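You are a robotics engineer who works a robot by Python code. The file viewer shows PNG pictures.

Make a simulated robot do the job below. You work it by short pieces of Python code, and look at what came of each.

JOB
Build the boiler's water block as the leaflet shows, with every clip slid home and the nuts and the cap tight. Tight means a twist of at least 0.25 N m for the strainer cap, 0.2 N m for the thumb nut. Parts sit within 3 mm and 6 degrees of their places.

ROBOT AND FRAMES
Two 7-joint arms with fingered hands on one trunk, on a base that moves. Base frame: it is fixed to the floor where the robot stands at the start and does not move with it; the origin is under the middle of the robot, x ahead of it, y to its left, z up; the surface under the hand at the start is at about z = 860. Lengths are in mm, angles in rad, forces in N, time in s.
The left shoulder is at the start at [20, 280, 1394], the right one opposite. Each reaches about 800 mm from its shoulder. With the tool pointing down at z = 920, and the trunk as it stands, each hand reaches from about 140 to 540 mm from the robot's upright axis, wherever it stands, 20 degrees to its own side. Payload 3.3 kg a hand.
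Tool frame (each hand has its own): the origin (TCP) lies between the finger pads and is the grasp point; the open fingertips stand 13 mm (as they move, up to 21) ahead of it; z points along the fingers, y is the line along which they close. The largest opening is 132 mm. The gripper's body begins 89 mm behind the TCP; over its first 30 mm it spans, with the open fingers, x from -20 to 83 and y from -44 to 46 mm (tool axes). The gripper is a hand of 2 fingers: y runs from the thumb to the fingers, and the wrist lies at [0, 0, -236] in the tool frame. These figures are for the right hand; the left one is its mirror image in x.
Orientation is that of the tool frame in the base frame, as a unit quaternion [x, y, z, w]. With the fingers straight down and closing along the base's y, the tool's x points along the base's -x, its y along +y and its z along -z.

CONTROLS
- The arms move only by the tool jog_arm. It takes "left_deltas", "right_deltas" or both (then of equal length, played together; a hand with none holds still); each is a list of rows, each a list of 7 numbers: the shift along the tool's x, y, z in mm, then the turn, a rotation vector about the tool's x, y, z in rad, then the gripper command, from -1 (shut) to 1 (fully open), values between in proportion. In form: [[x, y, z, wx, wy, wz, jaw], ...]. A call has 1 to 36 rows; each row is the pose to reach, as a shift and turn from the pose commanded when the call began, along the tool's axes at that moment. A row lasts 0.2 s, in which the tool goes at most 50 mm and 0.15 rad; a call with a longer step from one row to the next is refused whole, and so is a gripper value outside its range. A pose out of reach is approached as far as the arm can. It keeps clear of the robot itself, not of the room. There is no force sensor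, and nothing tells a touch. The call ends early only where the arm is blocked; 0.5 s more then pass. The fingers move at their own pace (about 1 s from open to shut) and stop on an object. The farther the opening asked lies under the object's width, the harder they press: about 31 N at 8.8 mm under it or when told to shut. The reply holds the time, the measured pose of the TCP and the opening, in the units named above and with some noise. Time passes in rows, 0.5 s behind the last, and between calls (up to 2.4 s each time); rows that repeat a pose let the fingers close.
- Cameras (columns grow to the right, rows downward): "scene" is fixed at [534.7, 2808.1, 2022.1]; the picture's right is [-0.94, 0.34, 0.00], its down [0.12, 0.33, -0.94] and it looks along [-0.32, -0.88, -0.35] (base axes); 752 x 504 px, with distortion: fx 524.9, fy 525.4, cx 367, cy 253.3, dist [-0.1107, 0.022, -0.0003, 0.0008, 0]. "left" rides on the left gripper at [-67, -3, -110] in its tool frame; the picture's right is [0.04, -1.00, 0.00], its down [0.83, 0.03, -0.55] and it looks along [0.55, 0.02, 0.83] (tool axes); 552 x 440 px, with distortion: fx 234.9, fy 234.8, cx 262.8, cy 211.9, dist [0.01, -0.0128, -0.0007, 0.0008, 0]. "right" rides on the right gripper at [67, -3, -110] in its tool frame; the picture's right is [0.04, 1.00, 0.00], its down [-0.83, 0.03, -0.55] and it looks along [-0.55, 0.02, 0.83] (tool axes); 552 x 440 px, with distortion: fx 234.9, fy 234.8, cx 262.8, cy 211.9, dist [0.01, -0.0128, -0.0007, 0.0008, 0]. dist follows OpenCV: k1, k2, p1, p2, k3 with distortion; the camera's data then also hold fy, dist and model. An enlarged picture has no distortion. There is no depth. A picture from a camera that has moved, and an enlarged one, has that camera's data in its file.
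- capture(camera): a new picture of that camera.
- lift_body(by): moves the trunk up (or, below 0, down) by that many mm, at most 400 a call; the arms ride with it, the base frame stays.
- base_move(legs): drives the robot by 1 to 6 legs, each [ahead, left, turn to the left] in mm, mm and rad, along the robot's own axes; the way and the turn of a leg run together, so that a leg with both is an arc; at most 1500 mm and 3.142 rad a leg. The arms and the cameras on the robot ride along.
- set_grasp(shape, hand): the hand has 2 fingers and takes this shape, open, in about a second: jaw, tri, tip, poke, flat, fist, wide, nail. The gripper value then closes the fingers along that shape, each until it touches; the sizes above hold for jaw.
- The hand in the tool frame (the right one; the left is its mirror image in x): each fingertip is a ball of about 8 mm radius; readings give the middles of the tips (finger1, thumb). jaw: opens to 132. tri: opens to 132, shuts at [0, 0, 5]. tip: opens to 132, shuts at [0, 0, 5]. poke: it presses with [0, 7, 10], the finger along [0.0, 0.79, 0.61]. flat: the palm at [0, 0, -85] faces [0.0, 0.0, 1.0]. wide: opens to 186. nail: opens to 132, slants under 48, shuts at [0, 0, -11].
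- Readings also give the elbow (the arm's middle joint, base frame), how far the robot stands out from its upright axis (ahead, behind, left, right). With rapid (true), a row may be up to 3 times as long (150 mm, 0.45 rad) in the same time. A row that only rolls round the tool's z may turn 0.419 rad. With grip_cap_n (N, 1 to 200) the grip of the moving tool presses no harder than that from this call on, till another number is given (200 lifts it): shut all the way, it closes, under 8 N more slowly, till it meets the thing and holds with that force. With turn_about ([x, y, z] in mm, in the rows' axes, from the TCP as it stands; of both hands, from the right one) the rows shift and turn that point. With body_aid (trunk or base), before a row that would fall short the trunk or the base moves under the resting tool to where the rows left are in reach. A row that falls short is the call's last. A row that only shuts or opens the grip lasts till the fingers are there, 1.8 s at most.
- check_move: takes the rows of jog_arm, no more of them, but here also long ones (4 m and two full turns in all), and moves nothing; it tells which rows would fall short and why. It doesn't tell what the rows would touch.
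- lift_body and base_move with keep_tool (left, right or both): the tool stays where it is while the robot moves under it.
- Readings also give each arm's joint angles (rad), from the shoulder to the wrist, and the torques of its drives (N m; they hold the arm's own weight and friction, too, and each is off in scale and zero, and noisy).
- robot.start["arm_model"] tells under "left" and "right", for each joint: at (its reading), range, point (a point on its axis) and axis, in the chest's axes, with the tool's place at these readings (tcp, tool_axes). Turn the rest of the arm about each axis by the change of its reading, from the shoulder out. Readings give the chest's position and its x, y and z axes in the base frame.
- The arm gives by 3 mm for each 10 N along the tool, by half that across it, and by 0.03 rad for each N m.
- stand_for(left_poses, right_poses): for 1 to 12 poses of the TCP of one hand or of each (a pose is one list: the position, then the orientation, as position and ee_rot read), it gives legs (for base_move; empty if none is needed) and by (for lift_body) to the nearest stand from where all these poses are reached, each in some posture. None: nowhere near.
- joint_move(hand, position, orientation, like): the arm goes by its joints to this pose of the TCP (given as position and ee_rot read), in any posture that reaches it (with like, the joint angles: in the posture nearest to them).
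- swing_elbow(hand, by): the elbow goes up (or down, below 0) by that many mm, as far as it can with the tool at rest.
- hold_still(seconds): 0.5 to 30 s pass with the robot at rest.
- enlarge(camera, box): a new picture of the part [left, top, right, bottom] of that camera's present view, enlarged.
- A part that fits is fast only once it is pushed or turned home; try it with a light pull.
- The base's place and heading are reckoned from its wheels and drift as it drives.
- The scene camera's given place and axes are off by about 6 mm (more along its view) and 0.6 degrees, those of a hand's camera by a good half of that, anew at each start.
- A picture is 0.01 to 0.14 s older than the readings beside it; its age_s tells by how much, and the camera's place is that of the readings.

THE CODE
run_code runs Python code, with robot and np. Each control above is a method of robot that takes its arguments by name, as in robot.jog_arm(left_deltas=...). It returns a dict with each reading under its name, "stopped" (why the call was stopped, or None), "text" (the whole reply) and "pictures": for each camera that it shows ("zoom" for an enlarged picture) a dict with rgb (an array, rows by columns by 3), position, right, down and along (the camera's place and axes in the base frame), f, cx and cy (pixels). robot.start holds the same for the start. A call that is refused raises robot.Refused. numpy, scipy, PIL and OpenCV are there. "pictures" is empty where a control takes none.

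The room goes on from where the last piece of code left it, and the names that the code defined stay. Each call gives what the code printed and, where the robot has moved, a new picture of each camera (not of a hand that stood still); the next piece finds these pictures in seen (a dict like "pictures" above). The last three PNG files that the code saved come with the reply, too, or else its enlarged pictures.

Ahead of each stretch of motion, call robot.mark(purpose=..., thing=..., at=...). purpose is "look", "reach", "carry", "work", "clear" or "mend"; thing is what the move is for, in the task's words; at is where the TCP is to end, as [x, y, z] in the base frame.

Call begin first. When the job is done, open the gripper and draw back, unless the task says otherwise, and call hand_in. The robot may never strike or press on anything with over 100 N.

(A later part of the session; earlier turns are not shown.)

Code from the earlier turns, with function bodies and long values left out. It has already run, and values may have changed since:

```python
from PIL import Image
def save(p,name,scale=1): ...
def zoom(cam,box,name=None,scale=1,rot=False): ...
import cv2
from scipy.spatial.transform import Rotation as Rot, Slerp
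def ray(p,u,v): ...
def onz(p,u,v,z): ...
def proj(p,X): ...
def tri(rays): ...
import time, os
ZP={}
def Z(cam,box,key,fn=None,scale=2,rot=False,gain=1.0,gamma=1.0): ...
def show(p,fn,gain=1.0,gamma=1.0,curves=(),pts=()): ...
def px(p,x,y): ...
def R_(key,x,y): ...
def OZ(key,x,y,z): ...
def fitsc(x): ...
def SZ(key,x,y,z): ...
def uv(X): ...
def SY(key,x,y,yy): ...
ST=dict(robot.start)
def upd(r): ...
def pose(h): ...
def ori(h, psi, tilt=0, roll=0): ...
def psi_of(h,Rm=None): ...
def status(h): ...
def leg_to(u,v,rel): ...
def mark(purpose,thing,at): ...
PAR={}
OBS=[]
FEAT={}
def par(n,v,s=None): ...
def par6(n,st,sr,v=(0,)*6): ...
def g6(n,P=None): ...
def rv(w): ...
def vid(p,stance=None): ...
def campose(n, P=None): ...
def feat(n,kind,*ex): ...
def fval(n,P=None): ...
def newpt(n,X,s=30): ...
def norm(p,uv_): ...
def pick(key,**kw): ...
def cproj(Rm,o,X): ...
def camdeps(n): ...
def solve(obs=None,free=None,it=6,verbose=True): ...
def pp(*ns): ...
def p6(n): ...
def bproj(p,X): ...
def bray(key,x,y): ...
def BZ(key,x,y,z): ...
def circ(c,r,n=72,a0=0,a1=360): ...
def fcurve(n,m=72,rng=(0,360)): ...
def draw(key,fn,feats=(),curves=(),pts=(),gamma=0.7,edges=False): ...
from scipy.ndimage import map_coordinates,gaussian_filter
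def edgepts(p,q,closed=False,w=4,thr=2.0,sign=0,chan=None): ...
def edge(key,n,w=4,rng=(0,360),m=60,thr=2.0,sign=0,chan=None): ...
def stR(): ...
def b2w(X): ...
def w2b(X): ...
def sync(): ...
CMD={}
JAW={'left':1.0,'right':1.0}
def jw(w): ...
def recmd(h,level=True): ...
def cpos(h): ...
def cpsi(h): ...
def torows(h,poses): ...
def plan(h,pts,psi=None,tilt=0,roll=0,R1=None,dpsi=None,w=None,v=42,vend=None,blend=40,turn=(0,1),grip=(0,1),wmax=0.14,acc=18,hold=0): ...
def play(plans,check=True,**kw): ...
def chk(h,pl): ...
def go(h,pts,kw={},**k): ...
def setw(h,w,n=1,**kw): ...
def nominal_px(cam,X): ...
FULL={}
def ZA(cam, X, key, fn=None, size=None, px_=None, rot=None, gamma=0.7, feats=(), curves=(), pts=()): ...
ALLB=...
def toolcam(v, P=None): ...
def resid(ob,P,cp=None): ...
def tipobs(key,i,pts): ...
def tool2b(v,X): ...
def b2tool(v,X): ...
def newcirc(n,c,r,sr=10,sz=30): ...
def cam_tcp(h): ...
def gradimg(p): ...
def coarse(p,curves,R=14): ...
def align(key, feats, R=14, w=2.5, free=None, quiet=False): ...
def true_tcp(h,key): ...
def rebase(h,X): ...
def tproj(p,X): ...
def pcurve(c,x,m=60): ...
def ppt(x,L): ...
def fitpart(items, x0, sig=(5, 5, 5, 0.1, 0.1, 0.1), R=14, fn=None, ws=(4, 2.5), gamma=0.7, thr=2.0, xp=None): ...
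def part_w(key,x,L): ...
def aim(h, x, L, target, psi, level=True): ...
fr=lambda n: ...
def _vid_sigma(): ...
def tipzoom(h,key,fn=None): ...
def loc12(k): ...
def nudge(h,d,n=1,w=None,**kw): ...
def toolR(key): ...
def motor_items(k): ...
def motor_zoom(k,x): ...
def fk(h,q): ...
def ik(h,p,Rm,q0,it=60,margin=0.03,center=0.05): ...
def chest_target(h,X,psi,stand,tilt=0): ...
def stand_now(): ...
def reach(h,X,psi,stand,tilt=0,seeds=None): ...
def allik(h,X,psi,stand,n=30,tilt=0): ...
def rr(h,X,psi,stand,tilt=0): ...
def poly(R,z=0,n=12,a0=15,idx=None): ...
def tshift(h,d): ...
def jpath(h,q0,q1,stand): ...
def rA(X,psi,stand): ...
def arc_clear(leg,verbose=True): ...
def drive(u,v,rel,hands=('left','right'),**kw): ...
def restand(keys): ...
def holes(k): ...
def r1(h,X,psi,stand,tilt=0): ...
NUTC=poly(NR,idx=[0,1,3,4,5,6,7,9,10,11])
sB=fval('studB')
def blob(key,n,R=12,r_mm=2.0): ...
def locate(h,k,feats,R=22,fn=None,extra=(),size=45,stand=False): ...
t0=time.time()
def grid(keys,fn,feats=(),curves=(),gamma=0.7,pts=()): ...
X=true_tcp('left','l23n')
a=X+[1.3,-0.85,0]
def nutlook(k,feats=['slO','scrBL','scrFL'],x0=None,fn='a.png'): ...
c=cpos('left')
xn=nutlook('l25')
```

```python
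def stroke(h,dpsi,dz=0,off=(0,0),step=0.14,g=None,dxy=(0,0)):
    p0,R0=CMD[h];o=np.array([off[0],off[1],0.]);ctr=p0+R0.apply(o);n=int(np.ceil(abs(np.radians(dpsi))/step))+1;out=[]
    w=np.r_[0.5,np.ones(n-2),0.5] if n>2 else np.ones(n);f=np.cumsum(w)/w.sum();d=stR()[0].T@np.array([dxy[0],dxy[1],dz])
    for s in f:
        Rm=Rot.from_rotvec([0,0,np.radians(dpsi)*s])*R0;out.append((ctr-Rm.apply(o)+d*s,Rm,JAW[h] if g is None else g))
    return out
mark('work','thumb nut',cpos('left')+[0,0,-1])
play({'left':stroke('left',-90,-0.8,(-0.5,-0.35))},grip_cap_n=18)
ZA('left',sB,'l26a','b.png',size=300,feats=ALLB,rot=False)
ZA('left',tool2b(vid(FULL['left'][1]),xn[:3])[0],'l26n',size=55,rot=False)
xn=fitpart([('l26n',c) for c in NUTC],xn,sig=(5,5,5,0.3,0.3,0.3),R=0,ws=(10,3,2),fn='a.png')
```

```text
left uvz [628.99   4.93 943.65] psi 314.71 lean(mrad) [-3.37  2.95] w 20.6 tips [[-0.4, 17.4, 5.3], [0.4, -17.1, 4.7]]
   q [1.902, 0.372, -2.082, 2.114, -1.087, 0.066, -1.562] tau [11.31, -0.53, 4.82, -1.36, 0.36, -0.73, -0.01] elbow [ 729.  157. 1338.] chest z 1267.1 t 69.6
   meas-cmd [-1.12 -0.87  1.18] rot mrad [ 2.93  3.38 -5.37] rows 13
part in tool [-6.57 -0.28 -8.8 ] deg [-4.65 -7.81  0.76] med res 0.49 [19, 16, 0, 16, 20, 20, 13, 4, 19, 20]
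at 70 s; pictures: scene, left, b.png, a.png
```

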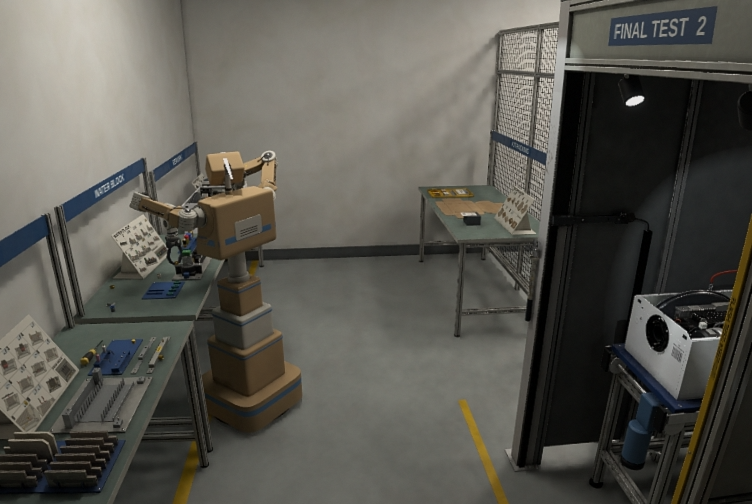

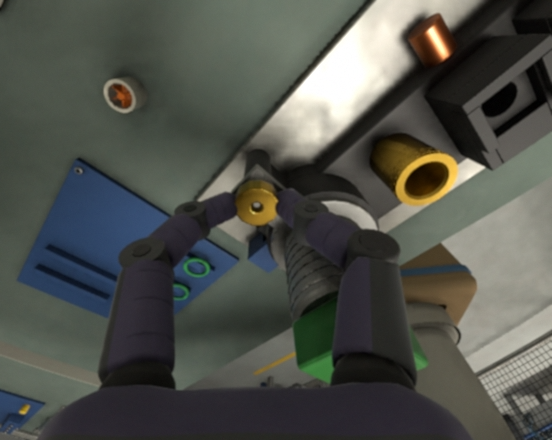

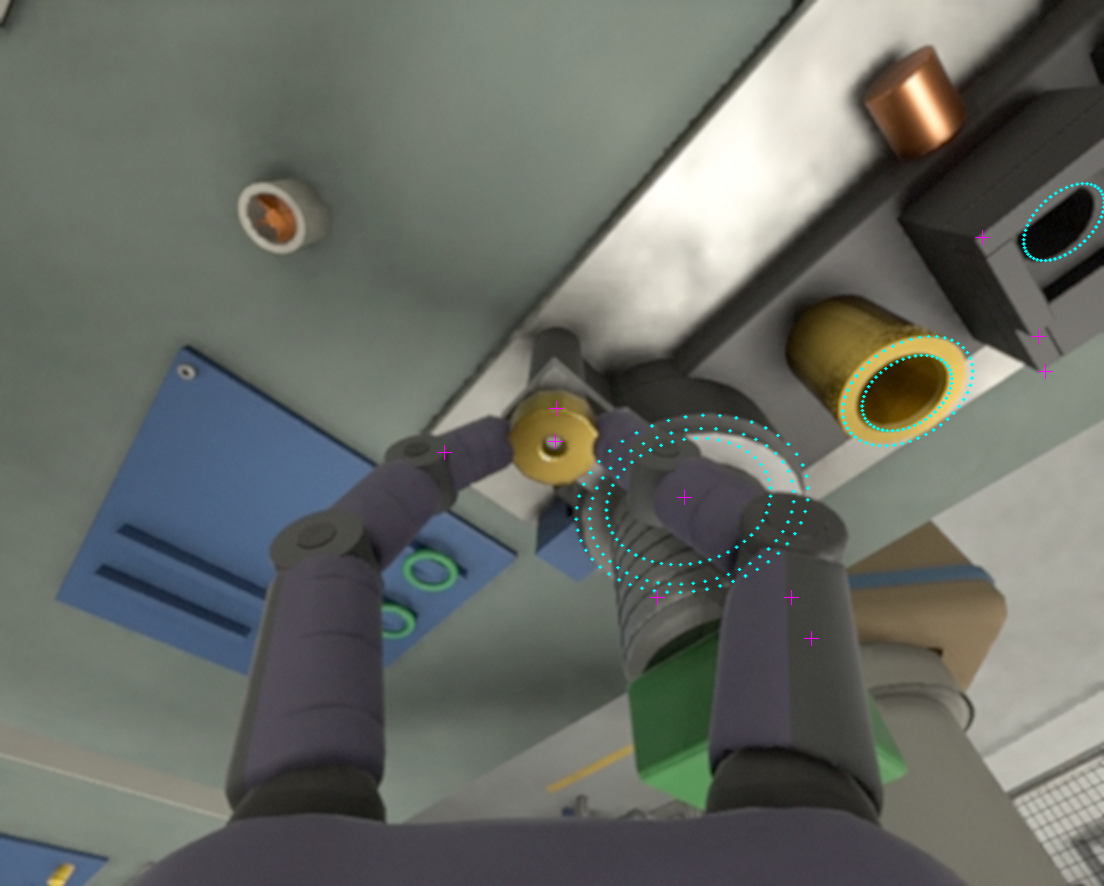

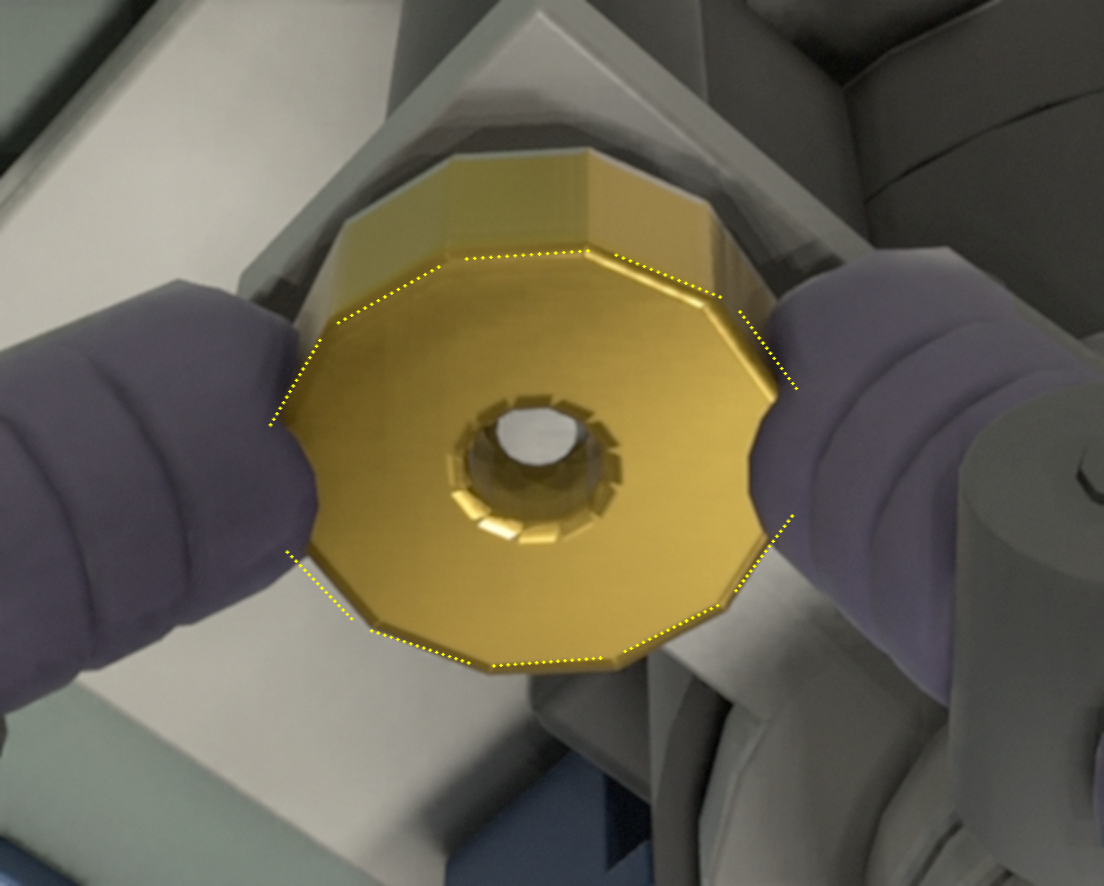

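```python
def sidezoom(cam,X,key,fn,scale=6,half=(500,400),curves=(),gamma=0.7):
    ZA(cam,X,key,size=10,rot=False);p=ZP[key];p['scale']=scale
    draw(key,'/tmp/t.bmp',curves=curves,gamma=gamma);a=np.array(Image.open('/tmp/t.bmp'));c=((bproj(p,X)[0]+0.5)*scale).astype(int)
    a=a[max(0,c[1]-half[1]):c[1]+half[1],max(0,c[0]-half[0]):c[0]+half[0]]
    if cam!='scene' and campose(vid(p))[0][2,1]>0: a=a[::-1,::-1]
    Image.fromarray(np.ascontiguousarray(a)).save(fn)
sidezoom('scene',sB-[0,0,5],'s26b','a.png')
sidezoom('right',sB-[0,0,5],'r26b','b.png')
draw('s9a','/tmp/t.bmp');a=np.array(Image.open('/tmp/t.bmp'));Image.fromarray(a[660:780,430:570]).resize((840,720),Image.BICUBIC).save('c.png')
```

```text
at 70 s; pictures: a.png, b.png, c.png
```

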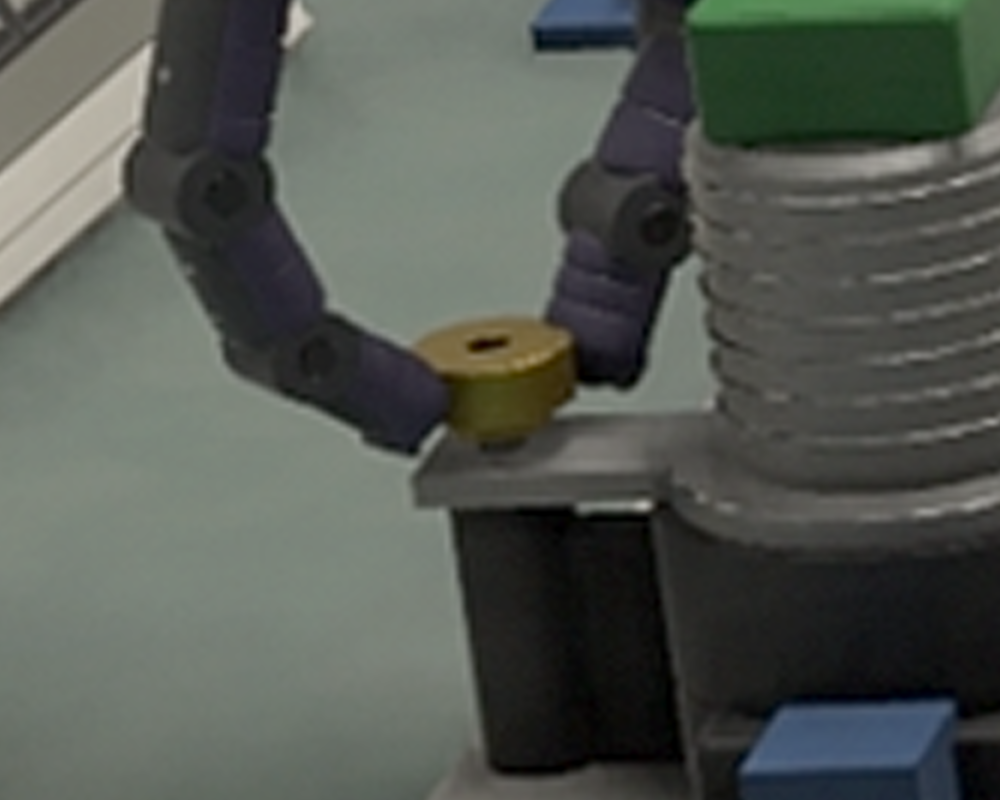

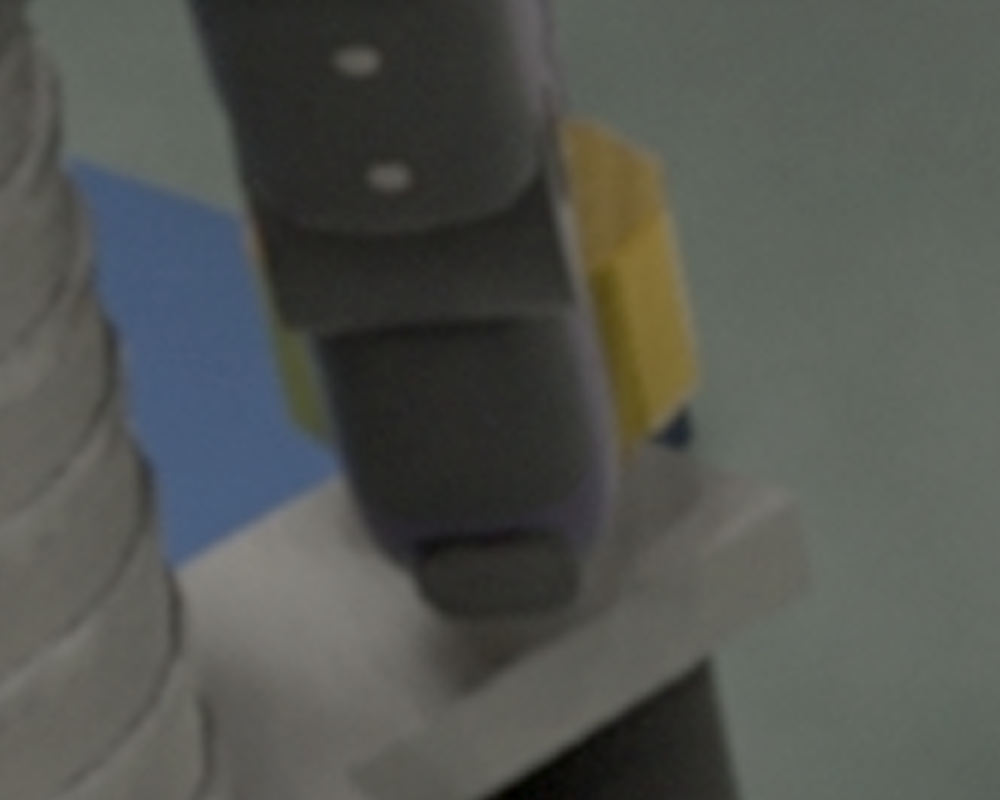

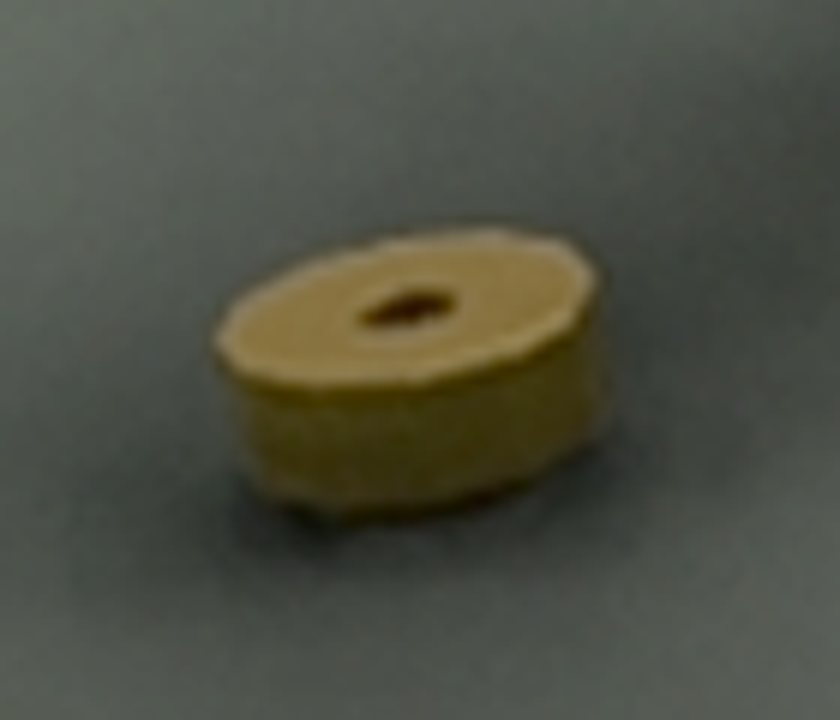

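```python
par('stR',2.1,0.3);feat('stB','circ','564+sd',5,'studZ','stR');feat('stF','circ','564-sd',5,'studZ','stR')
NZ={'B':941.5,'F':941.5}
def nutz(k,w,feats,fn='a.png'):
    h='left';X=locate(h,k,feats);S_=fval('stud'+w);n='nz'+k
    par(n+'_z',NZ[w],3);par(n+'_u',S_[0],0.15);par(n+'_v',S_[1],0.15);par(n+'_r',4.25,0.1);feat(n,'circ',n+'_u',n+'_v',n+'_z',n+'_r')
    ZA(h,[S_[0],S_[1],NZ[w]],k+'n',size=45,rot=False);p=ZP[k+'n'];v=vid(p)
    q=bproj(p,fcurve(n));sh=coarse(p,[q],12);e,_=edgepts(p,q+sh,True,3);kk=np.sqrt(len(e)/6)
    OBS.append(dict(key=k+'n',v=v,f=n,xy=norm(p,e),s=0.4*kk/p['f'],k=kk))
    ps=cpsi(h);edge(k+'n','st'+w,w=5,rng=(ps+90,ps+270))
    solve([o for o in OBS if o['v']==v],lambda m:m.startswith(v+'_') or m.startswith(n+'_'),verbose=False)
    NZ[w]=PAR[n+'_z'];c=fval(n)[:3];print('NUT top',c,'r %.2f'%PAR[n+'_r'],'in tool',b2tool(v,c)[0]);OBS[:]=[o for o in OBS if o['f']!=n]
    if fn: draw(k+'n',fn,feats=[n,'st'+w])
    return tool2b(v,[0,0,0])[0],b2tool(v,c)[0]
X,nt=nutz('l26','B',['slO','trayscr'],'b.png')
def cycle(h,ang,wopen,dz_open=0,dxy_open=(0,0),dz=0,off=(0,0),dxy=(0,0),back=None):
    p0,R0=CMD[h];d=stR()[0].T@np.array([dxy_open[0],dxy_open[1],dz_open]);back=ang if back is None else back
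    pl=[(p0,R0,jw(wopen)),(p0+d,R0,jw(wopen))];n=int(np.ceil(np.radians(back)/0.36));w=np.r_[0.6,np.ones(n-1),0.6];f=np.cumsum(w)/w.sum()
    pl+=[(p0+d,Rot.from_rotvec([0,0,np.radians(back)*s])*R0,jw(wopen)) for s in f]
    pl+=[pl[-1],(pl[-1][0],pl[-1][1],-1)]
    keep=CMD[h];CMD[h]=pl[-1][:2];pl+=stroke(h,-ang,dz,off,g=-1,dxy=dxy);CMD[h]=keep
    return pl
```

```text
obs 2 median rms 0.78 worst [('l26_slO', 'slO', 0.8), ('l26_trayscr', 'trayscr', 0.4)]
v36 [ 0.19 -0.48  0.83] mrad [-2.76  5.26  1.34] +- [0.09 0.08 0.07 1.54 0.94 0.68]
left true tcp [630.02   4.59 943.15]  -cmd [-0.09 -1.22  0.68]  reading-true [-1.03  0.34  0.49] rot-cmd mrad [-0.66  8.81 -3.9 ]
NUT top [630.03   5.01 940.96] r 4.29 in tool [0.25 0.45 2.12]
at 70 s; pictures: b.png
```

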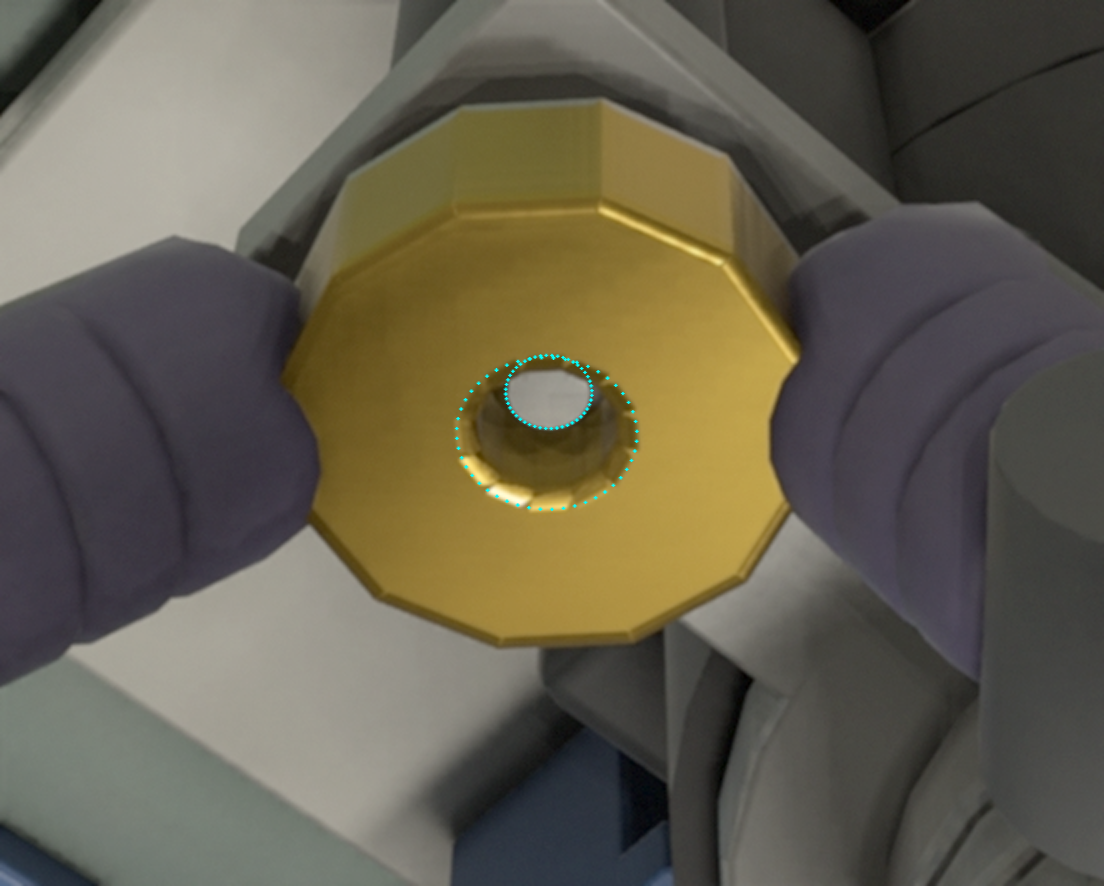

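```python
c=cpos('left');print(c)
mark('work','thumb nut',[630,5.2,c[2]-0.5])
play({'left':cycle('left',90,33,dxy_open=(630.05-c[0],5.2-c[1]),dz=-0.5)},grip_cap_n=18)
X,nt=nutz('l27','B',['slO','trayscr'],'a.png')
```

```text
[630.12   5.81 942.47]
left uvz [629.87   4.77 942.45] psi 314.87 lean(mrad) [-6.24  7.81] w 21.3 tips [[-0.4, 17.4, 5.3], [0.4, -17.1, 4.7]]
   q [1.915, 0.368, -2.096, 2.114, -1.073, 0.075, -1.559] tau [12.96, -0.08, 4.43, -1.4, -0.19, -0.53, -0.03] elbow [ 727.  155. 1344.] chest z 1263.9 t 75.9
   meas-cmd [-0.18 -0.43  0.48] rot mrad [ 7.81  6.25 -2.63] rows 23
obs 2 median rms 0.69 worst [('l27_slO', 'slO', 0.7), ('l27_trayscr', 'trayscr', 0.3)]
v38 [ 1.01 -0.42  0.94] mrad [-2.74  2.89 -2.29] +- [0.09 0.07 0.07 1.52 0.92 0.69]
left true tcp [631.36   3.66 940.65]  -cmd [ 1.31 -1.54 -1.32]  reading-true [-1.49  1.11  1.8 ] rot-cmd mrad [ 2.13  8.11 -4.5 ]
NUT top [630.45   5.35 938.58] r 4.33 in tool [1.9  0.4  2.15]
at 76 s; pictures: scene, a.png
```

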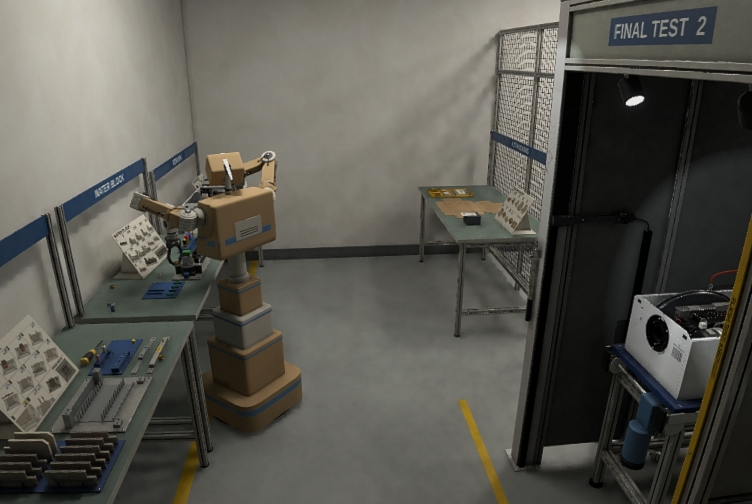

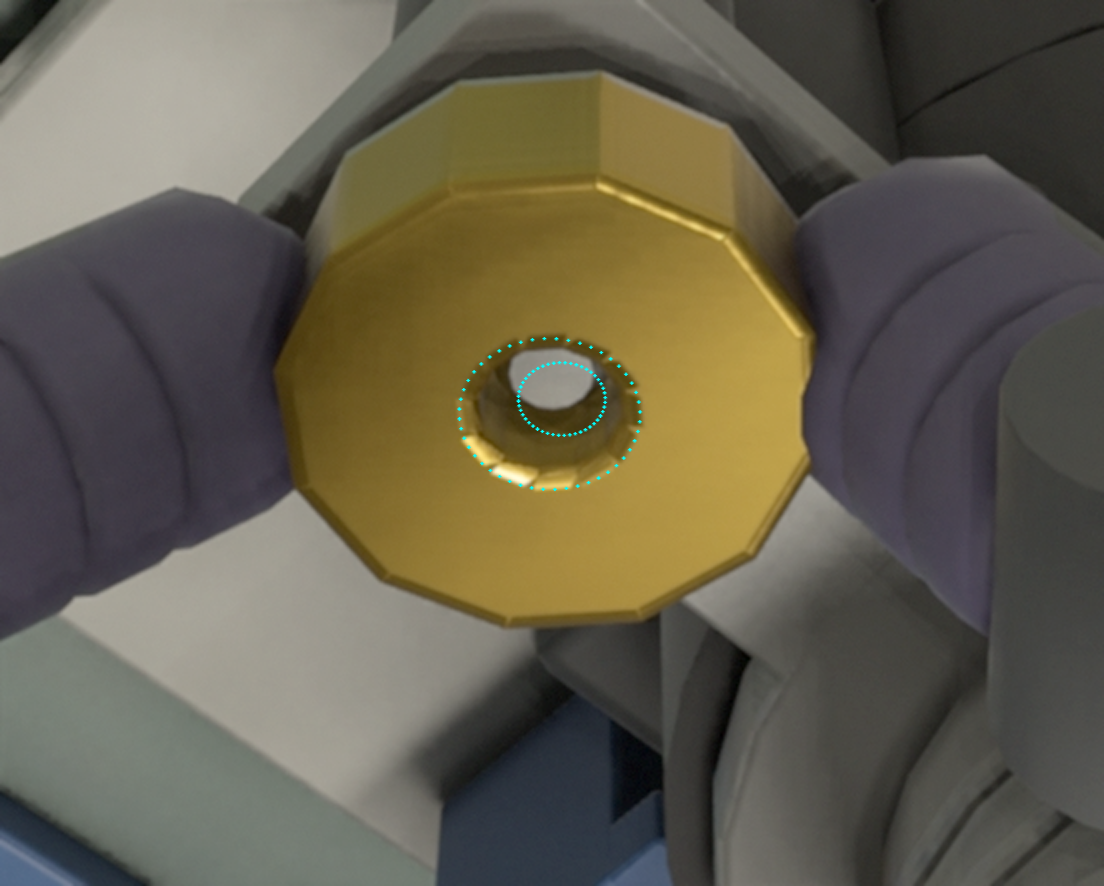

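```python
grid(['l26_slO','l26_trayscr','l27_slO','l27_trayscr'],'a.png',feats=['slO','trayscr'])
sidezoom('scene',sB-[0,0,5],'s27b','b.png')
for k in('l26_slO','l26_trayscr','l26n','l27_slO','l27_trayscr','l27n'): print(k,ZP[k]['vid'],ZP[k]['position'],ZP[k]['age_s'])
```

```text
l26_slO v36 [ 639.6 -221.5 1051.7] 0.088
l26_trayscr v36 [ 639.6 -221.5 1051.7] 0.088
l26n v36 [ 639.6 -221.5 1051.7] 0.088
l27_slO v38 [ 640.1 -223.  1048.9] 0.09
l27_trayscr v38 [ 640.1 -223.  1048.9] 0.09
l27n v38 [ 640.1 -223.  1048.9] 0.09
at 76 s; pictures: a.png, b.png
```

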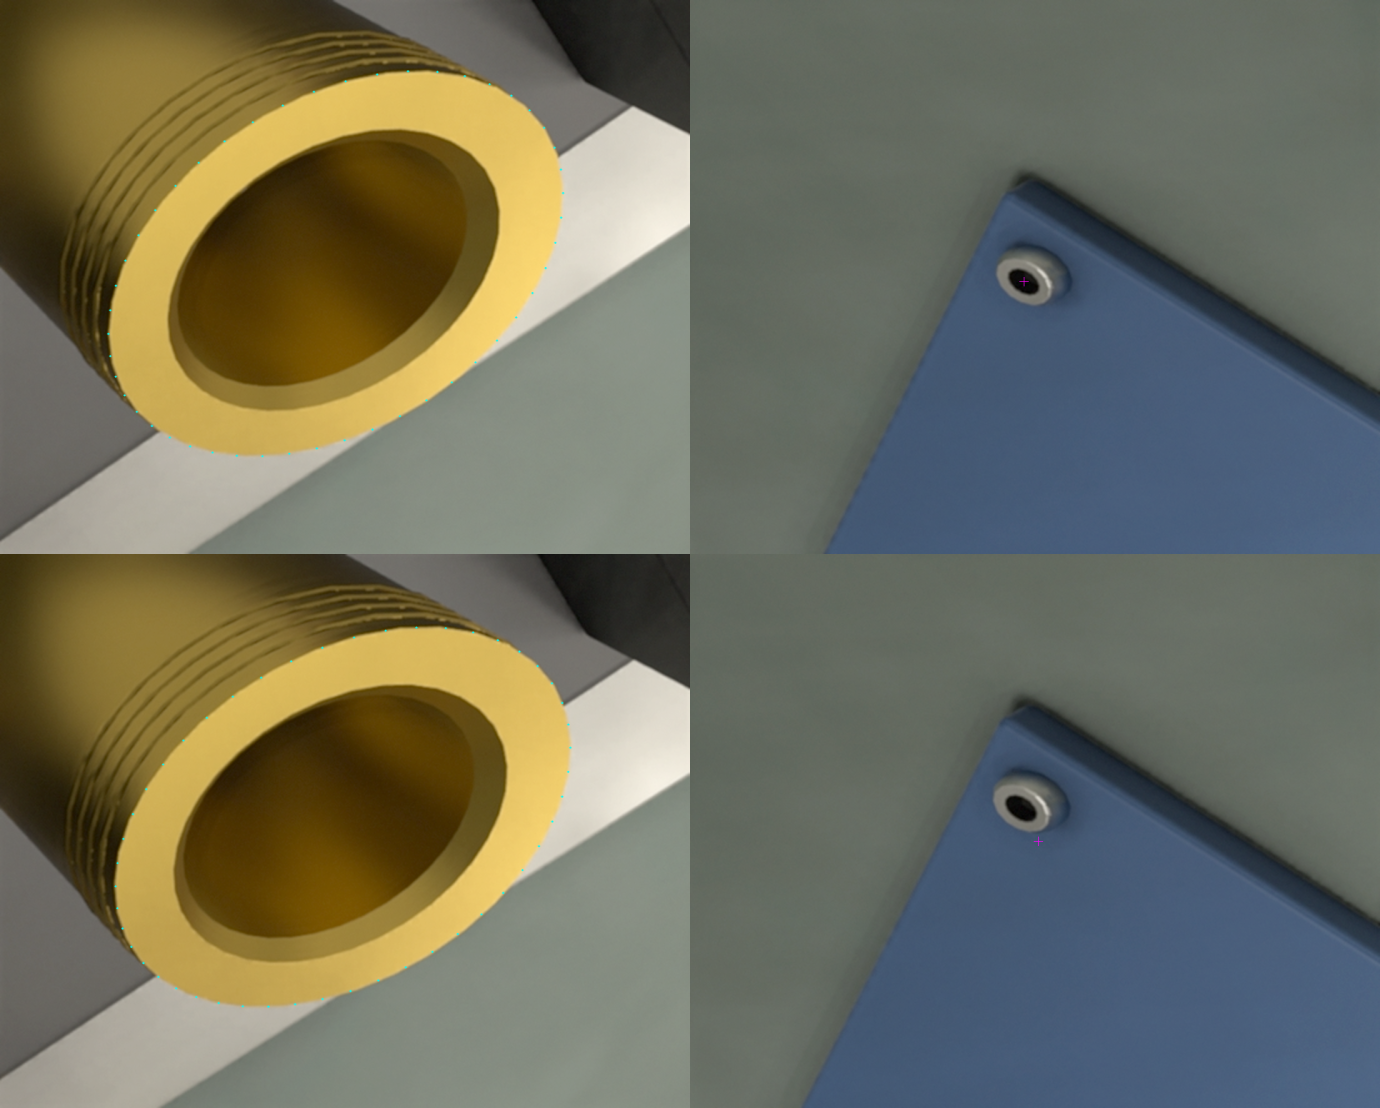

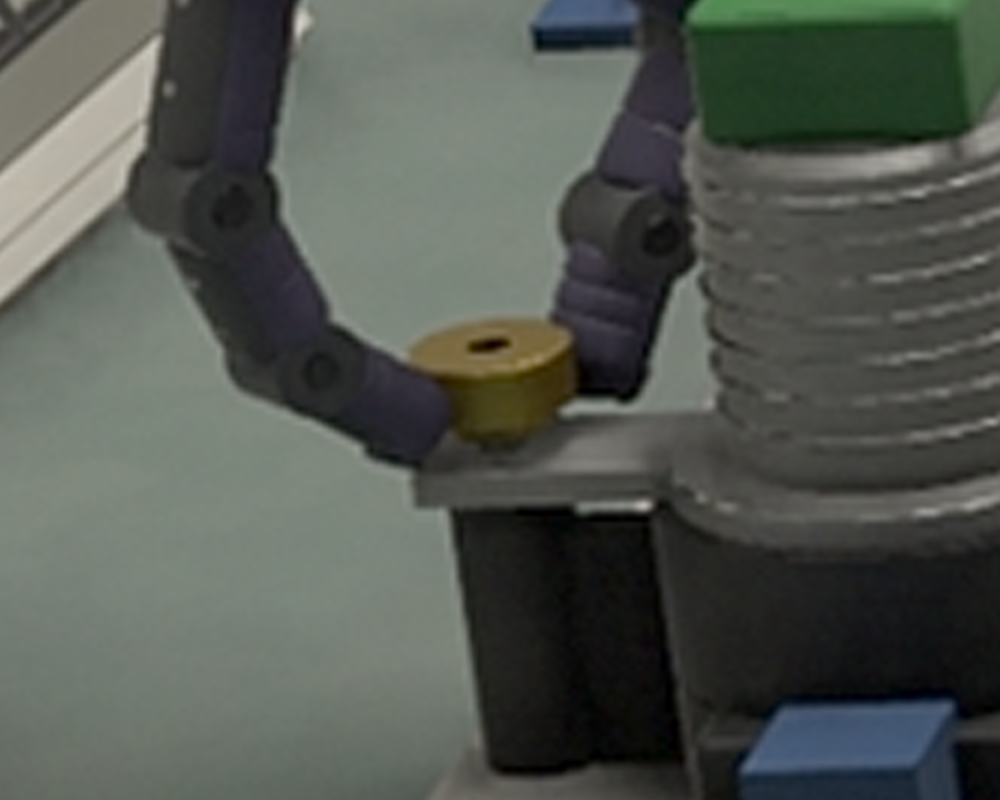

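```python
def blob(key,n,R=12,r_mm=2.0):
    R=max(R,32)
    p=ZP[key];c=bproj(p,fval(n))[0];q=bproj(p,circ(fval(n),r_mm,24))-c
    g=np.log(gaussian_filter(np.asarray(p['rgb']).astype(np.float32).mean(2),0.8)+10)
    def samp(A,Q): G=A[:,None,:]+Q[None];return map_coordinates(g,[G[...,1],G[...,0]],order=1,mode='nearest')
    d=np.arange(-R,R+.01);A=c+np.stack(np.meshgrid(d,d),-1).reshape(-1,2)
    I=samp(A,np.vstack([q*0.35,q*0.7]));O=samp(A,q*1.4);a=A[np.argmax(O.mean(1)-I.mean(1)+0.5*(O.min(1)-I.max(1)))]
    d=np.arange(-2,2.01,0.2);A=a+np.stack(np.meshgrid(d,d),-1).reshape(-1,2);a=A[np.argmax(samp(A,q*1.15).mean(1)-samp(A,q*0.85).mean(1))]
    OBS[:]=[o for o in OBS if not(o['key']==key and o['f']==n)]
    OBS.append(dict(key=key,v=vid(p),f=n,xy=norm(p,a),s=0.8/p['f']))
v=vid(ZP['l27n']);OBS[:]=[o for o in OBS if o['v']!=v]
for i in range(6): PAR[f'{v}_{i}']=0
NZ['B']=940.7
X,nt=nutz('l27','B',['slO','trayscr'],None)
for i in range(2):
    c=cpos('left');play({'left':cycle('left',90,33,dz=-0.3,dz_open=0.3 if i==0 else 0)})
    NZ['B']-=0.25;X,nt=nutz('l%d'%(28+i),'B',['slO','trayscr'],'ab'[i]+'.png')
```

```text
obs 2 median rms 1.26 worst [('l27_slO', 'slO', 1.2), ('l27_trayscr', 'trayscr', 1.0)]
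v38 [0.06 0.7  0.9 ] mrad [ 0.86  3.65 11.55] +- [0.09 0.07 0.07 1.56 0.93 0.73]
left true tcp [630.18   4.52 940.59]  -cmd [ 0.13 -0.68 -1.38]  reading-true [-0.31  0.25  1.85] rot-cmd mrad [5.35 9.86 9.34]
NUT top [629.96   4.97 940.5 ] r 4.21 in tool [0.36 0.19 0.13]
left uvz [629.84   5.6  940.95] psi 315.12 lean(mrad) [-4.82  5.37] w 21.5 tips [[0.2, 18.0, 3.8], [-0.6, -18.2, 4.0]]
   q [1.915, 0.374, -2.086, 2.119, -1.082, 0.077, -1.553] tau [13.35, -0.02, 5.37, -1.28, 0.35, -0.99, -0.02] elbow [ 725.  157. 1340.] chest z 1262.7 t 82.5
   meas-cmd [-0.21  0.4  -1.02] rot mrad [5.37 4.81 1.83] rows 23
obs 2 median rms 1.25 worst [('l28_trayscr', 'trayscr', 0.9), ('l28_slO', 'slO', 0.9)]
v39 [ 1.13 -0.24  0.67] mrad [ 3.22  2.07 11.35] +- [0.1  0.07 0.08 1.62 0.9  0.8 ]
left true tcp [630.15   4.81 940.96]  -cmd [ 0.1  -0.39 -1.01]  reading-true [-0.31  0.79 -0.01] rot-cmd mrad [ 6.24  8.83 12.18]
NUT top [630.04   5.02 940.46] r 4.29 in tool [0.17 0.06 0.53]
left uvz [630.18   5.49 940.55] psi 314.71 lean(mrad) [-1.94  0.5 ] w 21.1 tips [[-0.3, 18.0, 5.2], [-0.6, -18.2, 4.0]]
   q [1.913, 0.37, -2.101, 2.121, -1.066, 0.059, -1.557] tau [13.09, 0.2, 4.98, -1.02, -0.19, -0.72, -0.05] elbow [ 726.  156. 1345.] chest z 1264.7 t 89.2
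   meas-cmd [ 0.13  0.29 -1.12] rot mrad [ 0.5   1.94 -5.37] rows 23
obs 2 median rms 0.78 worst [('l29_slO', 'slO', 0.8), ('l29_trayscr', 'trayscr', 0.3)]
v40 [ 1.02 -0.11 -0.35] mrad [0.97 0.44 4.95] +- [0.09 0.07 0.07 1.52 0.93 0.68]
left true tcp [630.6    4.83 940.95]  -cmd [ 0.55 -0.37 -0.73]  reading-true [-0.41  0.66 -0.4 ] rot-cmd mrad [0.83 3.98 0.69]
NUT top [629.97   4.98 940.04] r 4.21 in tool [ 0.52 -0.2   0.84]
at 89 s; pictures: scene, a.png, b.png
```

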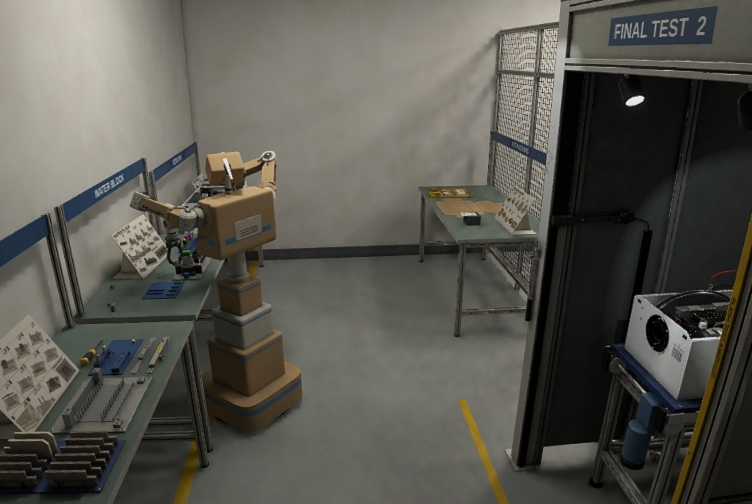

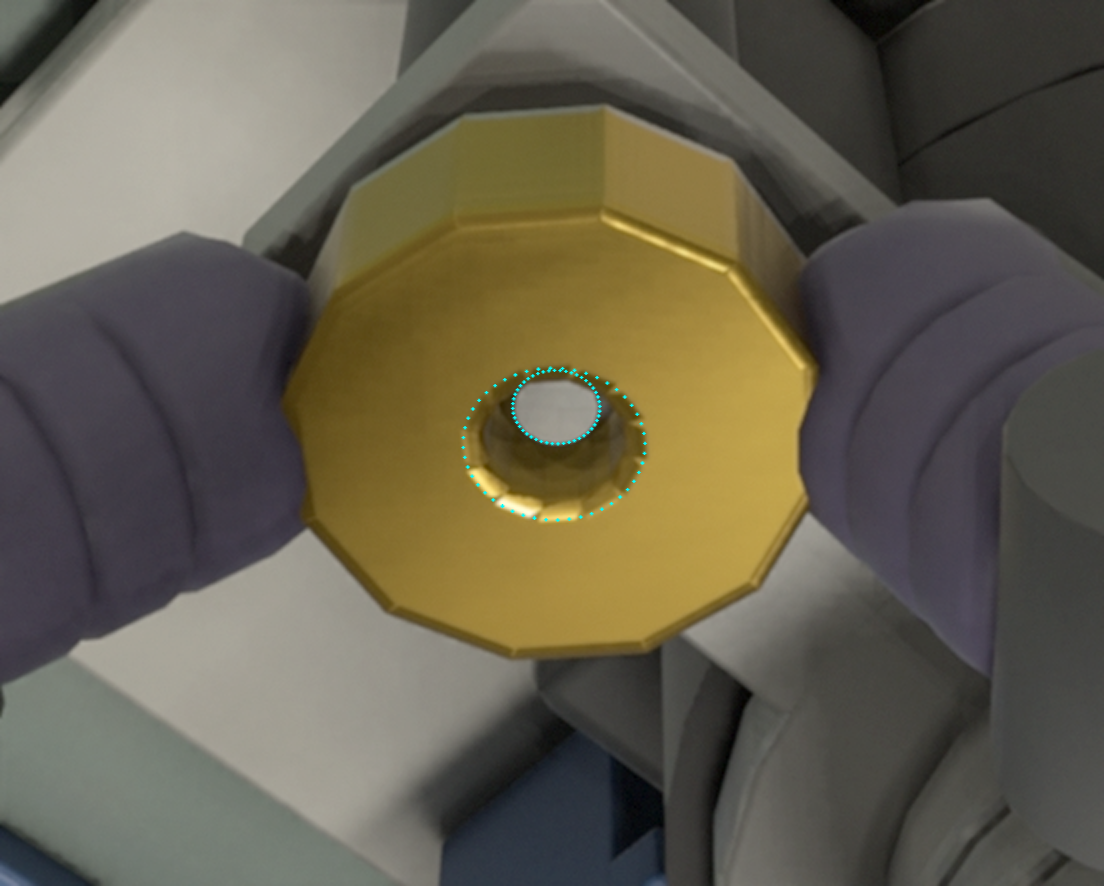

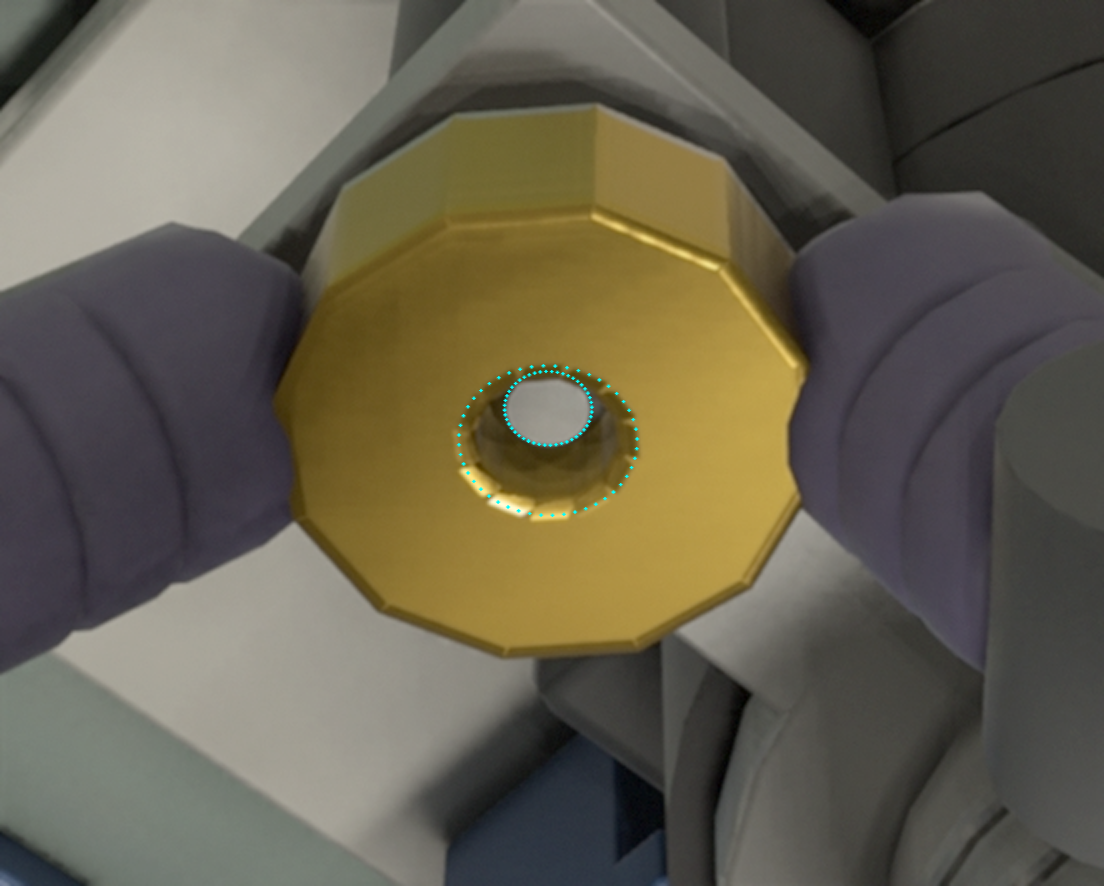

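```python
import inspect
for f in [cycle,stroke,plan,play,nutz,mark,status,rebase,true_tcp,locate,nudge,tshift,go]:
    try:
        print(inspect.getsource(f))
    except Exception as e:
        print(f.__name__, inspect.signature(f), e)
status()
print(CMD, JAW, NZ)
```

```text
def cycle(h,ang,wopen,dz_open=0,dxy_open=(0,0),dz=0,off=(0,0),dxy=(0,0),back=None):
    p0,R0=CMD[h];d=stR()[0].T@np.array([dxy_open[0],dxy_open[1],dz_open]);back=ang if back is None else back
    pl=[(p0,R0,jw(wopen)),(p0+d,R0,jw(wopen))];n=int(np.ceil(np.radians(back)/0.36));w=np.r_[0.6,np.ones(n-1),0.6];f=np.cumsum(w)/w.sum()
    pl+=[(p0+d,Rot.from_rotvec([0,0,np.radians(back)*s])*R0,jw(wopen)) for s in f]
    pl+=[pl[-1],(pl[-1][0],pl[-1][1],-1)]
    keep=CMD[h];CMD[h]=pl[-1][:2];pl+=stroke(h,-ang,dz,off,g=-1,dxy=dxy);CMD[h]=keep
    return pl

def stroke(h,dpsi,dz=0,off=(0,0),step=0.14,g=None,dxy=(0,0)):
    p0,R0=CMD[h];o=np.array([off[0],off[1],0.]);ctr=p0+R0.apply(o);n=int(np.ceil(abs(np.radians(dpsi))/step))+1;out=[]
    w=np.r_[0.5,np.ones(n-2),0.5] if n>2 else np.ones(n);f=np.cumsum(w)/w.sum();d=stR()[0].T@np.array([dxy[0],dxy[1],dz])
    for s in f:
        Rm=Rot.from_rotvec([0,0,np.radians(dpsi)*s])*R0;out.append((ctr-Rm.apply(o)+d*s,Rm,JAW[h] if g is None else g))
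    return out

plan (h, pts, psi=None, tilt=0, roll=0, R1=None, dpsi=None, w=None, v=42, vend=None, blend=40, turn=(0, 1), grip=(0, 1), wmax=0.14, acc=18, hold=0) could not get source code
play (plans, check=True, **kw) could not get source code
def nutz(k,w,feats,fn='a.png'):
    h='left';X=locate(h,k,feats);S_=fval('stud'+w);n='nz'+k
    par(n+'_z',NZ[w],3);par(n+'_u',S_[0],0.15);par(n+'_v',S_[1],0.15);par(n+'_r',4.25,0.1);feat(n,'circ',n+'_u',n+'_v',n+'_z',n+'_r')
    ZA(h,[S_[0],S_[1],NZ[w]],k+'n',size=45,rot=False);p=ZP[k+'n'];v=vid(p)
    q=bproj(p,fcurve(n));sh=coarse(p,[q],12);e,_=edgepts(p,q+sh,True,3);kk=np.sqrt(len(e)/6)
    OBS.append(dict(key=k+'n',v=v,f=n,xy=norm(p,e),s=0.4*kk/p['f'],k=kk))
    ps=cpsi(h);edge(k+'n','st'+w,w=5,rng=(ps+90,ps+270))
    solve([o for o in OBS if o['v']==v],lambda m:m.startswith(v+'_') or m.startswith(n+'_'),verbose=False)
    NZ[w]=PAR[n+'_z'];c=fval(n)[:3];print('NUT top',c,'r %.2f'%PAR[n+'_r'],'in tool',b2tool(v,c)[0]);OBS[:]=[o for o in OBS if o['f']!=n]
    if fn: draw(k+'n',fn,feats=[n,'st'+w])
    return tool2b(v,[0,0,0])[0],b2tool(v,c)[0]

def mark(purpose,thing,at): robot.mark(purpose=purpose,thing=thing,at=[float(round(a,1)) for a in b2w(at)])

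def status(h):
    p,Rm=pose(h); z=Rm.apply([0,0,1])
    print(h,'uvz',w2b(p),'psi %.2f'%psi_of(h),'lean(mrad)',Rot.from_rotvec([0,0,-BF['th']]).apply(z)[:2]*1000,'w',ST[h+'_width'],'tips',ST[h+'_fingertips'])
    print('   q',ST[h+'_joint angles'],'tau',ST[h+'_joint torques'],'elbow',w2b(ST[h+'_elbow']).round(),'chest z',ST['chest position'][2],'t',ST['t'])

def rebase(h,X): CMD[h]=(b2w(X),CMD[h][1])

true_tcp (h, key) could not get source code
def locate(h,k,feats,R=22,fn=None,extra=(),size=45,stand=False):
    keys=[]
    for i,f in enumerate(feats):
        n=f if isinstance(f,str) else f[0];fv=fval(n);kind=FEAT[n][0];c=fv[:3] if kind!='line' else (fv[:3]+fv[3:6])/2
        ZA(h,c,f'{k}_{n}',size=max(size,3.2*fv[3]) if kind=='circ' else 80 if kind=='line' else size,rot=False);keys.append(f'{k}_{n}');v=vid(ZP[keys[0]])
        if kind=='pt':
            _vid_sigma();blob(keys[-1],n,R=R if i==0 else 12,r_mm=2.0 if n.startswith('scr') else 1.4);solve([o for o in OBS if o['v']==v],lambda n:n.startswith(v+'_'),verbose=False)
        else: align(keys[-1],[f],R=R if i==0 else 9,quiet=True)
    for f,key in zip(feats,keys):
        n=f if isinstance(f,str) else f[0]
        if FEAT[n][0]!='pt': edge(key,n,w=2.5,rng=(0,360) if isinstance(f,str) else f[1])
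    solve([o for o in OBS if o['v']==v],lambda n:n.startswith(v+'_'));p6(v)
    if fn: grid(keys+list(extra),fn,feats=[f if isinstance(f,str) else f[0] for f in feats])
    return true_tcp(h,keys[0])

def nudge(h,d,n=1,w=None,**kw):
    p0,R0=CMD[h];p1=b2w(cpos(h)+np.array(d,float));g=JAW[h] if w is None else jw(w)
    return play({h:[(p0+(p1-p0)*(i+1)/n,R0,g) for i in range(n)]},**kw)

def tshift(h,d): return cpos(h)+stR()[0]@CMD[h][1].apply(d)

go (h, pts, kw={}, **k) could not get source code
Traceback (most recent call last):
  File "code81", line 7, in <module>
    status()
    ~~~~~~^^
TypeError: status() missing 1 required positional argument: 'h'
at 89 s; pictures: none, as the robot has not moved
```

```python
status('left');status('right')
print(cpos('left'),cpsi('left'),JAW,NZ)
print([ (k) for k in ST.keys()])
print(robot.start['arm_model']['left'])
```

```text
left uvz [630.18   5.49 940.55] psi 314.71 lean(mrad) [-1.94  0.5 ] w 21.1 tips [[-0.3, 18.0, 5.2], [-0.6, -18.2, 4.0]]
   q [1.913, 0.37, -2.101, 2.121, -1.066, 0.059, -1.557] tau [13.09, 0.2, 4.98, -1.02, -0.19, -0.72, -0.05] elbow [ 726.  156. 1345.] chest z 1264.7 t 89.2
right uvz [ 301.87 -393.02 1073.94] psi 211.22 lean(mrad) [3.67 1.6 ] w 56.6 tips [[-0.6, 35.6, 4.9], [0.1, -37.0, 4.0]]
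   q [-0.585, 2.36, 0.737, 2.215, -1.136, 0.469, 0.019] tau [9.1, 4.73, 3.02, -2.24, -0.16, 0.07, -0.05] elbow [  96. -404. 1436.] chest z 1264.7 t 89.2
[630.05   5.2  941.67] 315.01811210341316 {'left': -1, 'right': np.float64(-0.1515151515151515)} {'B': np.float64(940.0352322167477), 'F': 941.5}
['stopped', 'text', 't', 'left_position', 'left_ee_rot', 'left_width', 'left_shape', 'left_fingertips', 'left_joint angles', 'left_joint torques', 'left_elbow', 'right_position', 'right_ee_rot', 'right_width', 'right_shape', 'right_fingertips', 'right_joint angles', 'right_joint torques', 'right_elbow', 'trunk travel left (down, up)', 'robot x, y, heading', 'stands out', 'chest position', 'chest axes', 'arm_model', "left joints allow a turn about the tool's z of", "right joints allow a turn about the tool's z of"]
{'at': [2.37784, -0.23108, -2.18149, 1.59645, -0.70983, 0.75712, -1.21999], 'range': [[-1.15192, 2.96706], [-0.40143, 2.56563], [-2.56563, 2.56563], [0.03491, 2.51327], [-1.46608, 1.46608], [-2.00713, 2.00713], [-3.00197, 3.00197]], 'point': [[15.5, 216.8, 0.6], [15.5, 282.8, 0.4], [74.2, 262.9, 62.1], [219.0, 193.9, 190.9], [291.5, 30.0, 102.0], [337.5, 13.2, 50.9], [337.8, 13.0, -4.1]], 'axis': [[0.0, -1.0, 0.0019], [-0.7245, 0.0013, 0.6893], [-0.671, 0.2277, -0.7056], [0.684, 0.5574, -0.4706], [-0.6781, 0.2481, -0.6918], [0.3437, 0.9391, -0.0001], [-0.0063, 0.0024, 1.0]], 'slides': [False, False, False, False, False, False, False], 'tcp': [338.9, 12.6, -185.4], 'tool_axes': [[-1.0, -0.0001, -0.0063], [0.0, 1.0, -0.0024], [0.0063, -0.0024, -1.0]]}
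at 89 s; pictures: none, as the robot has not moved
```

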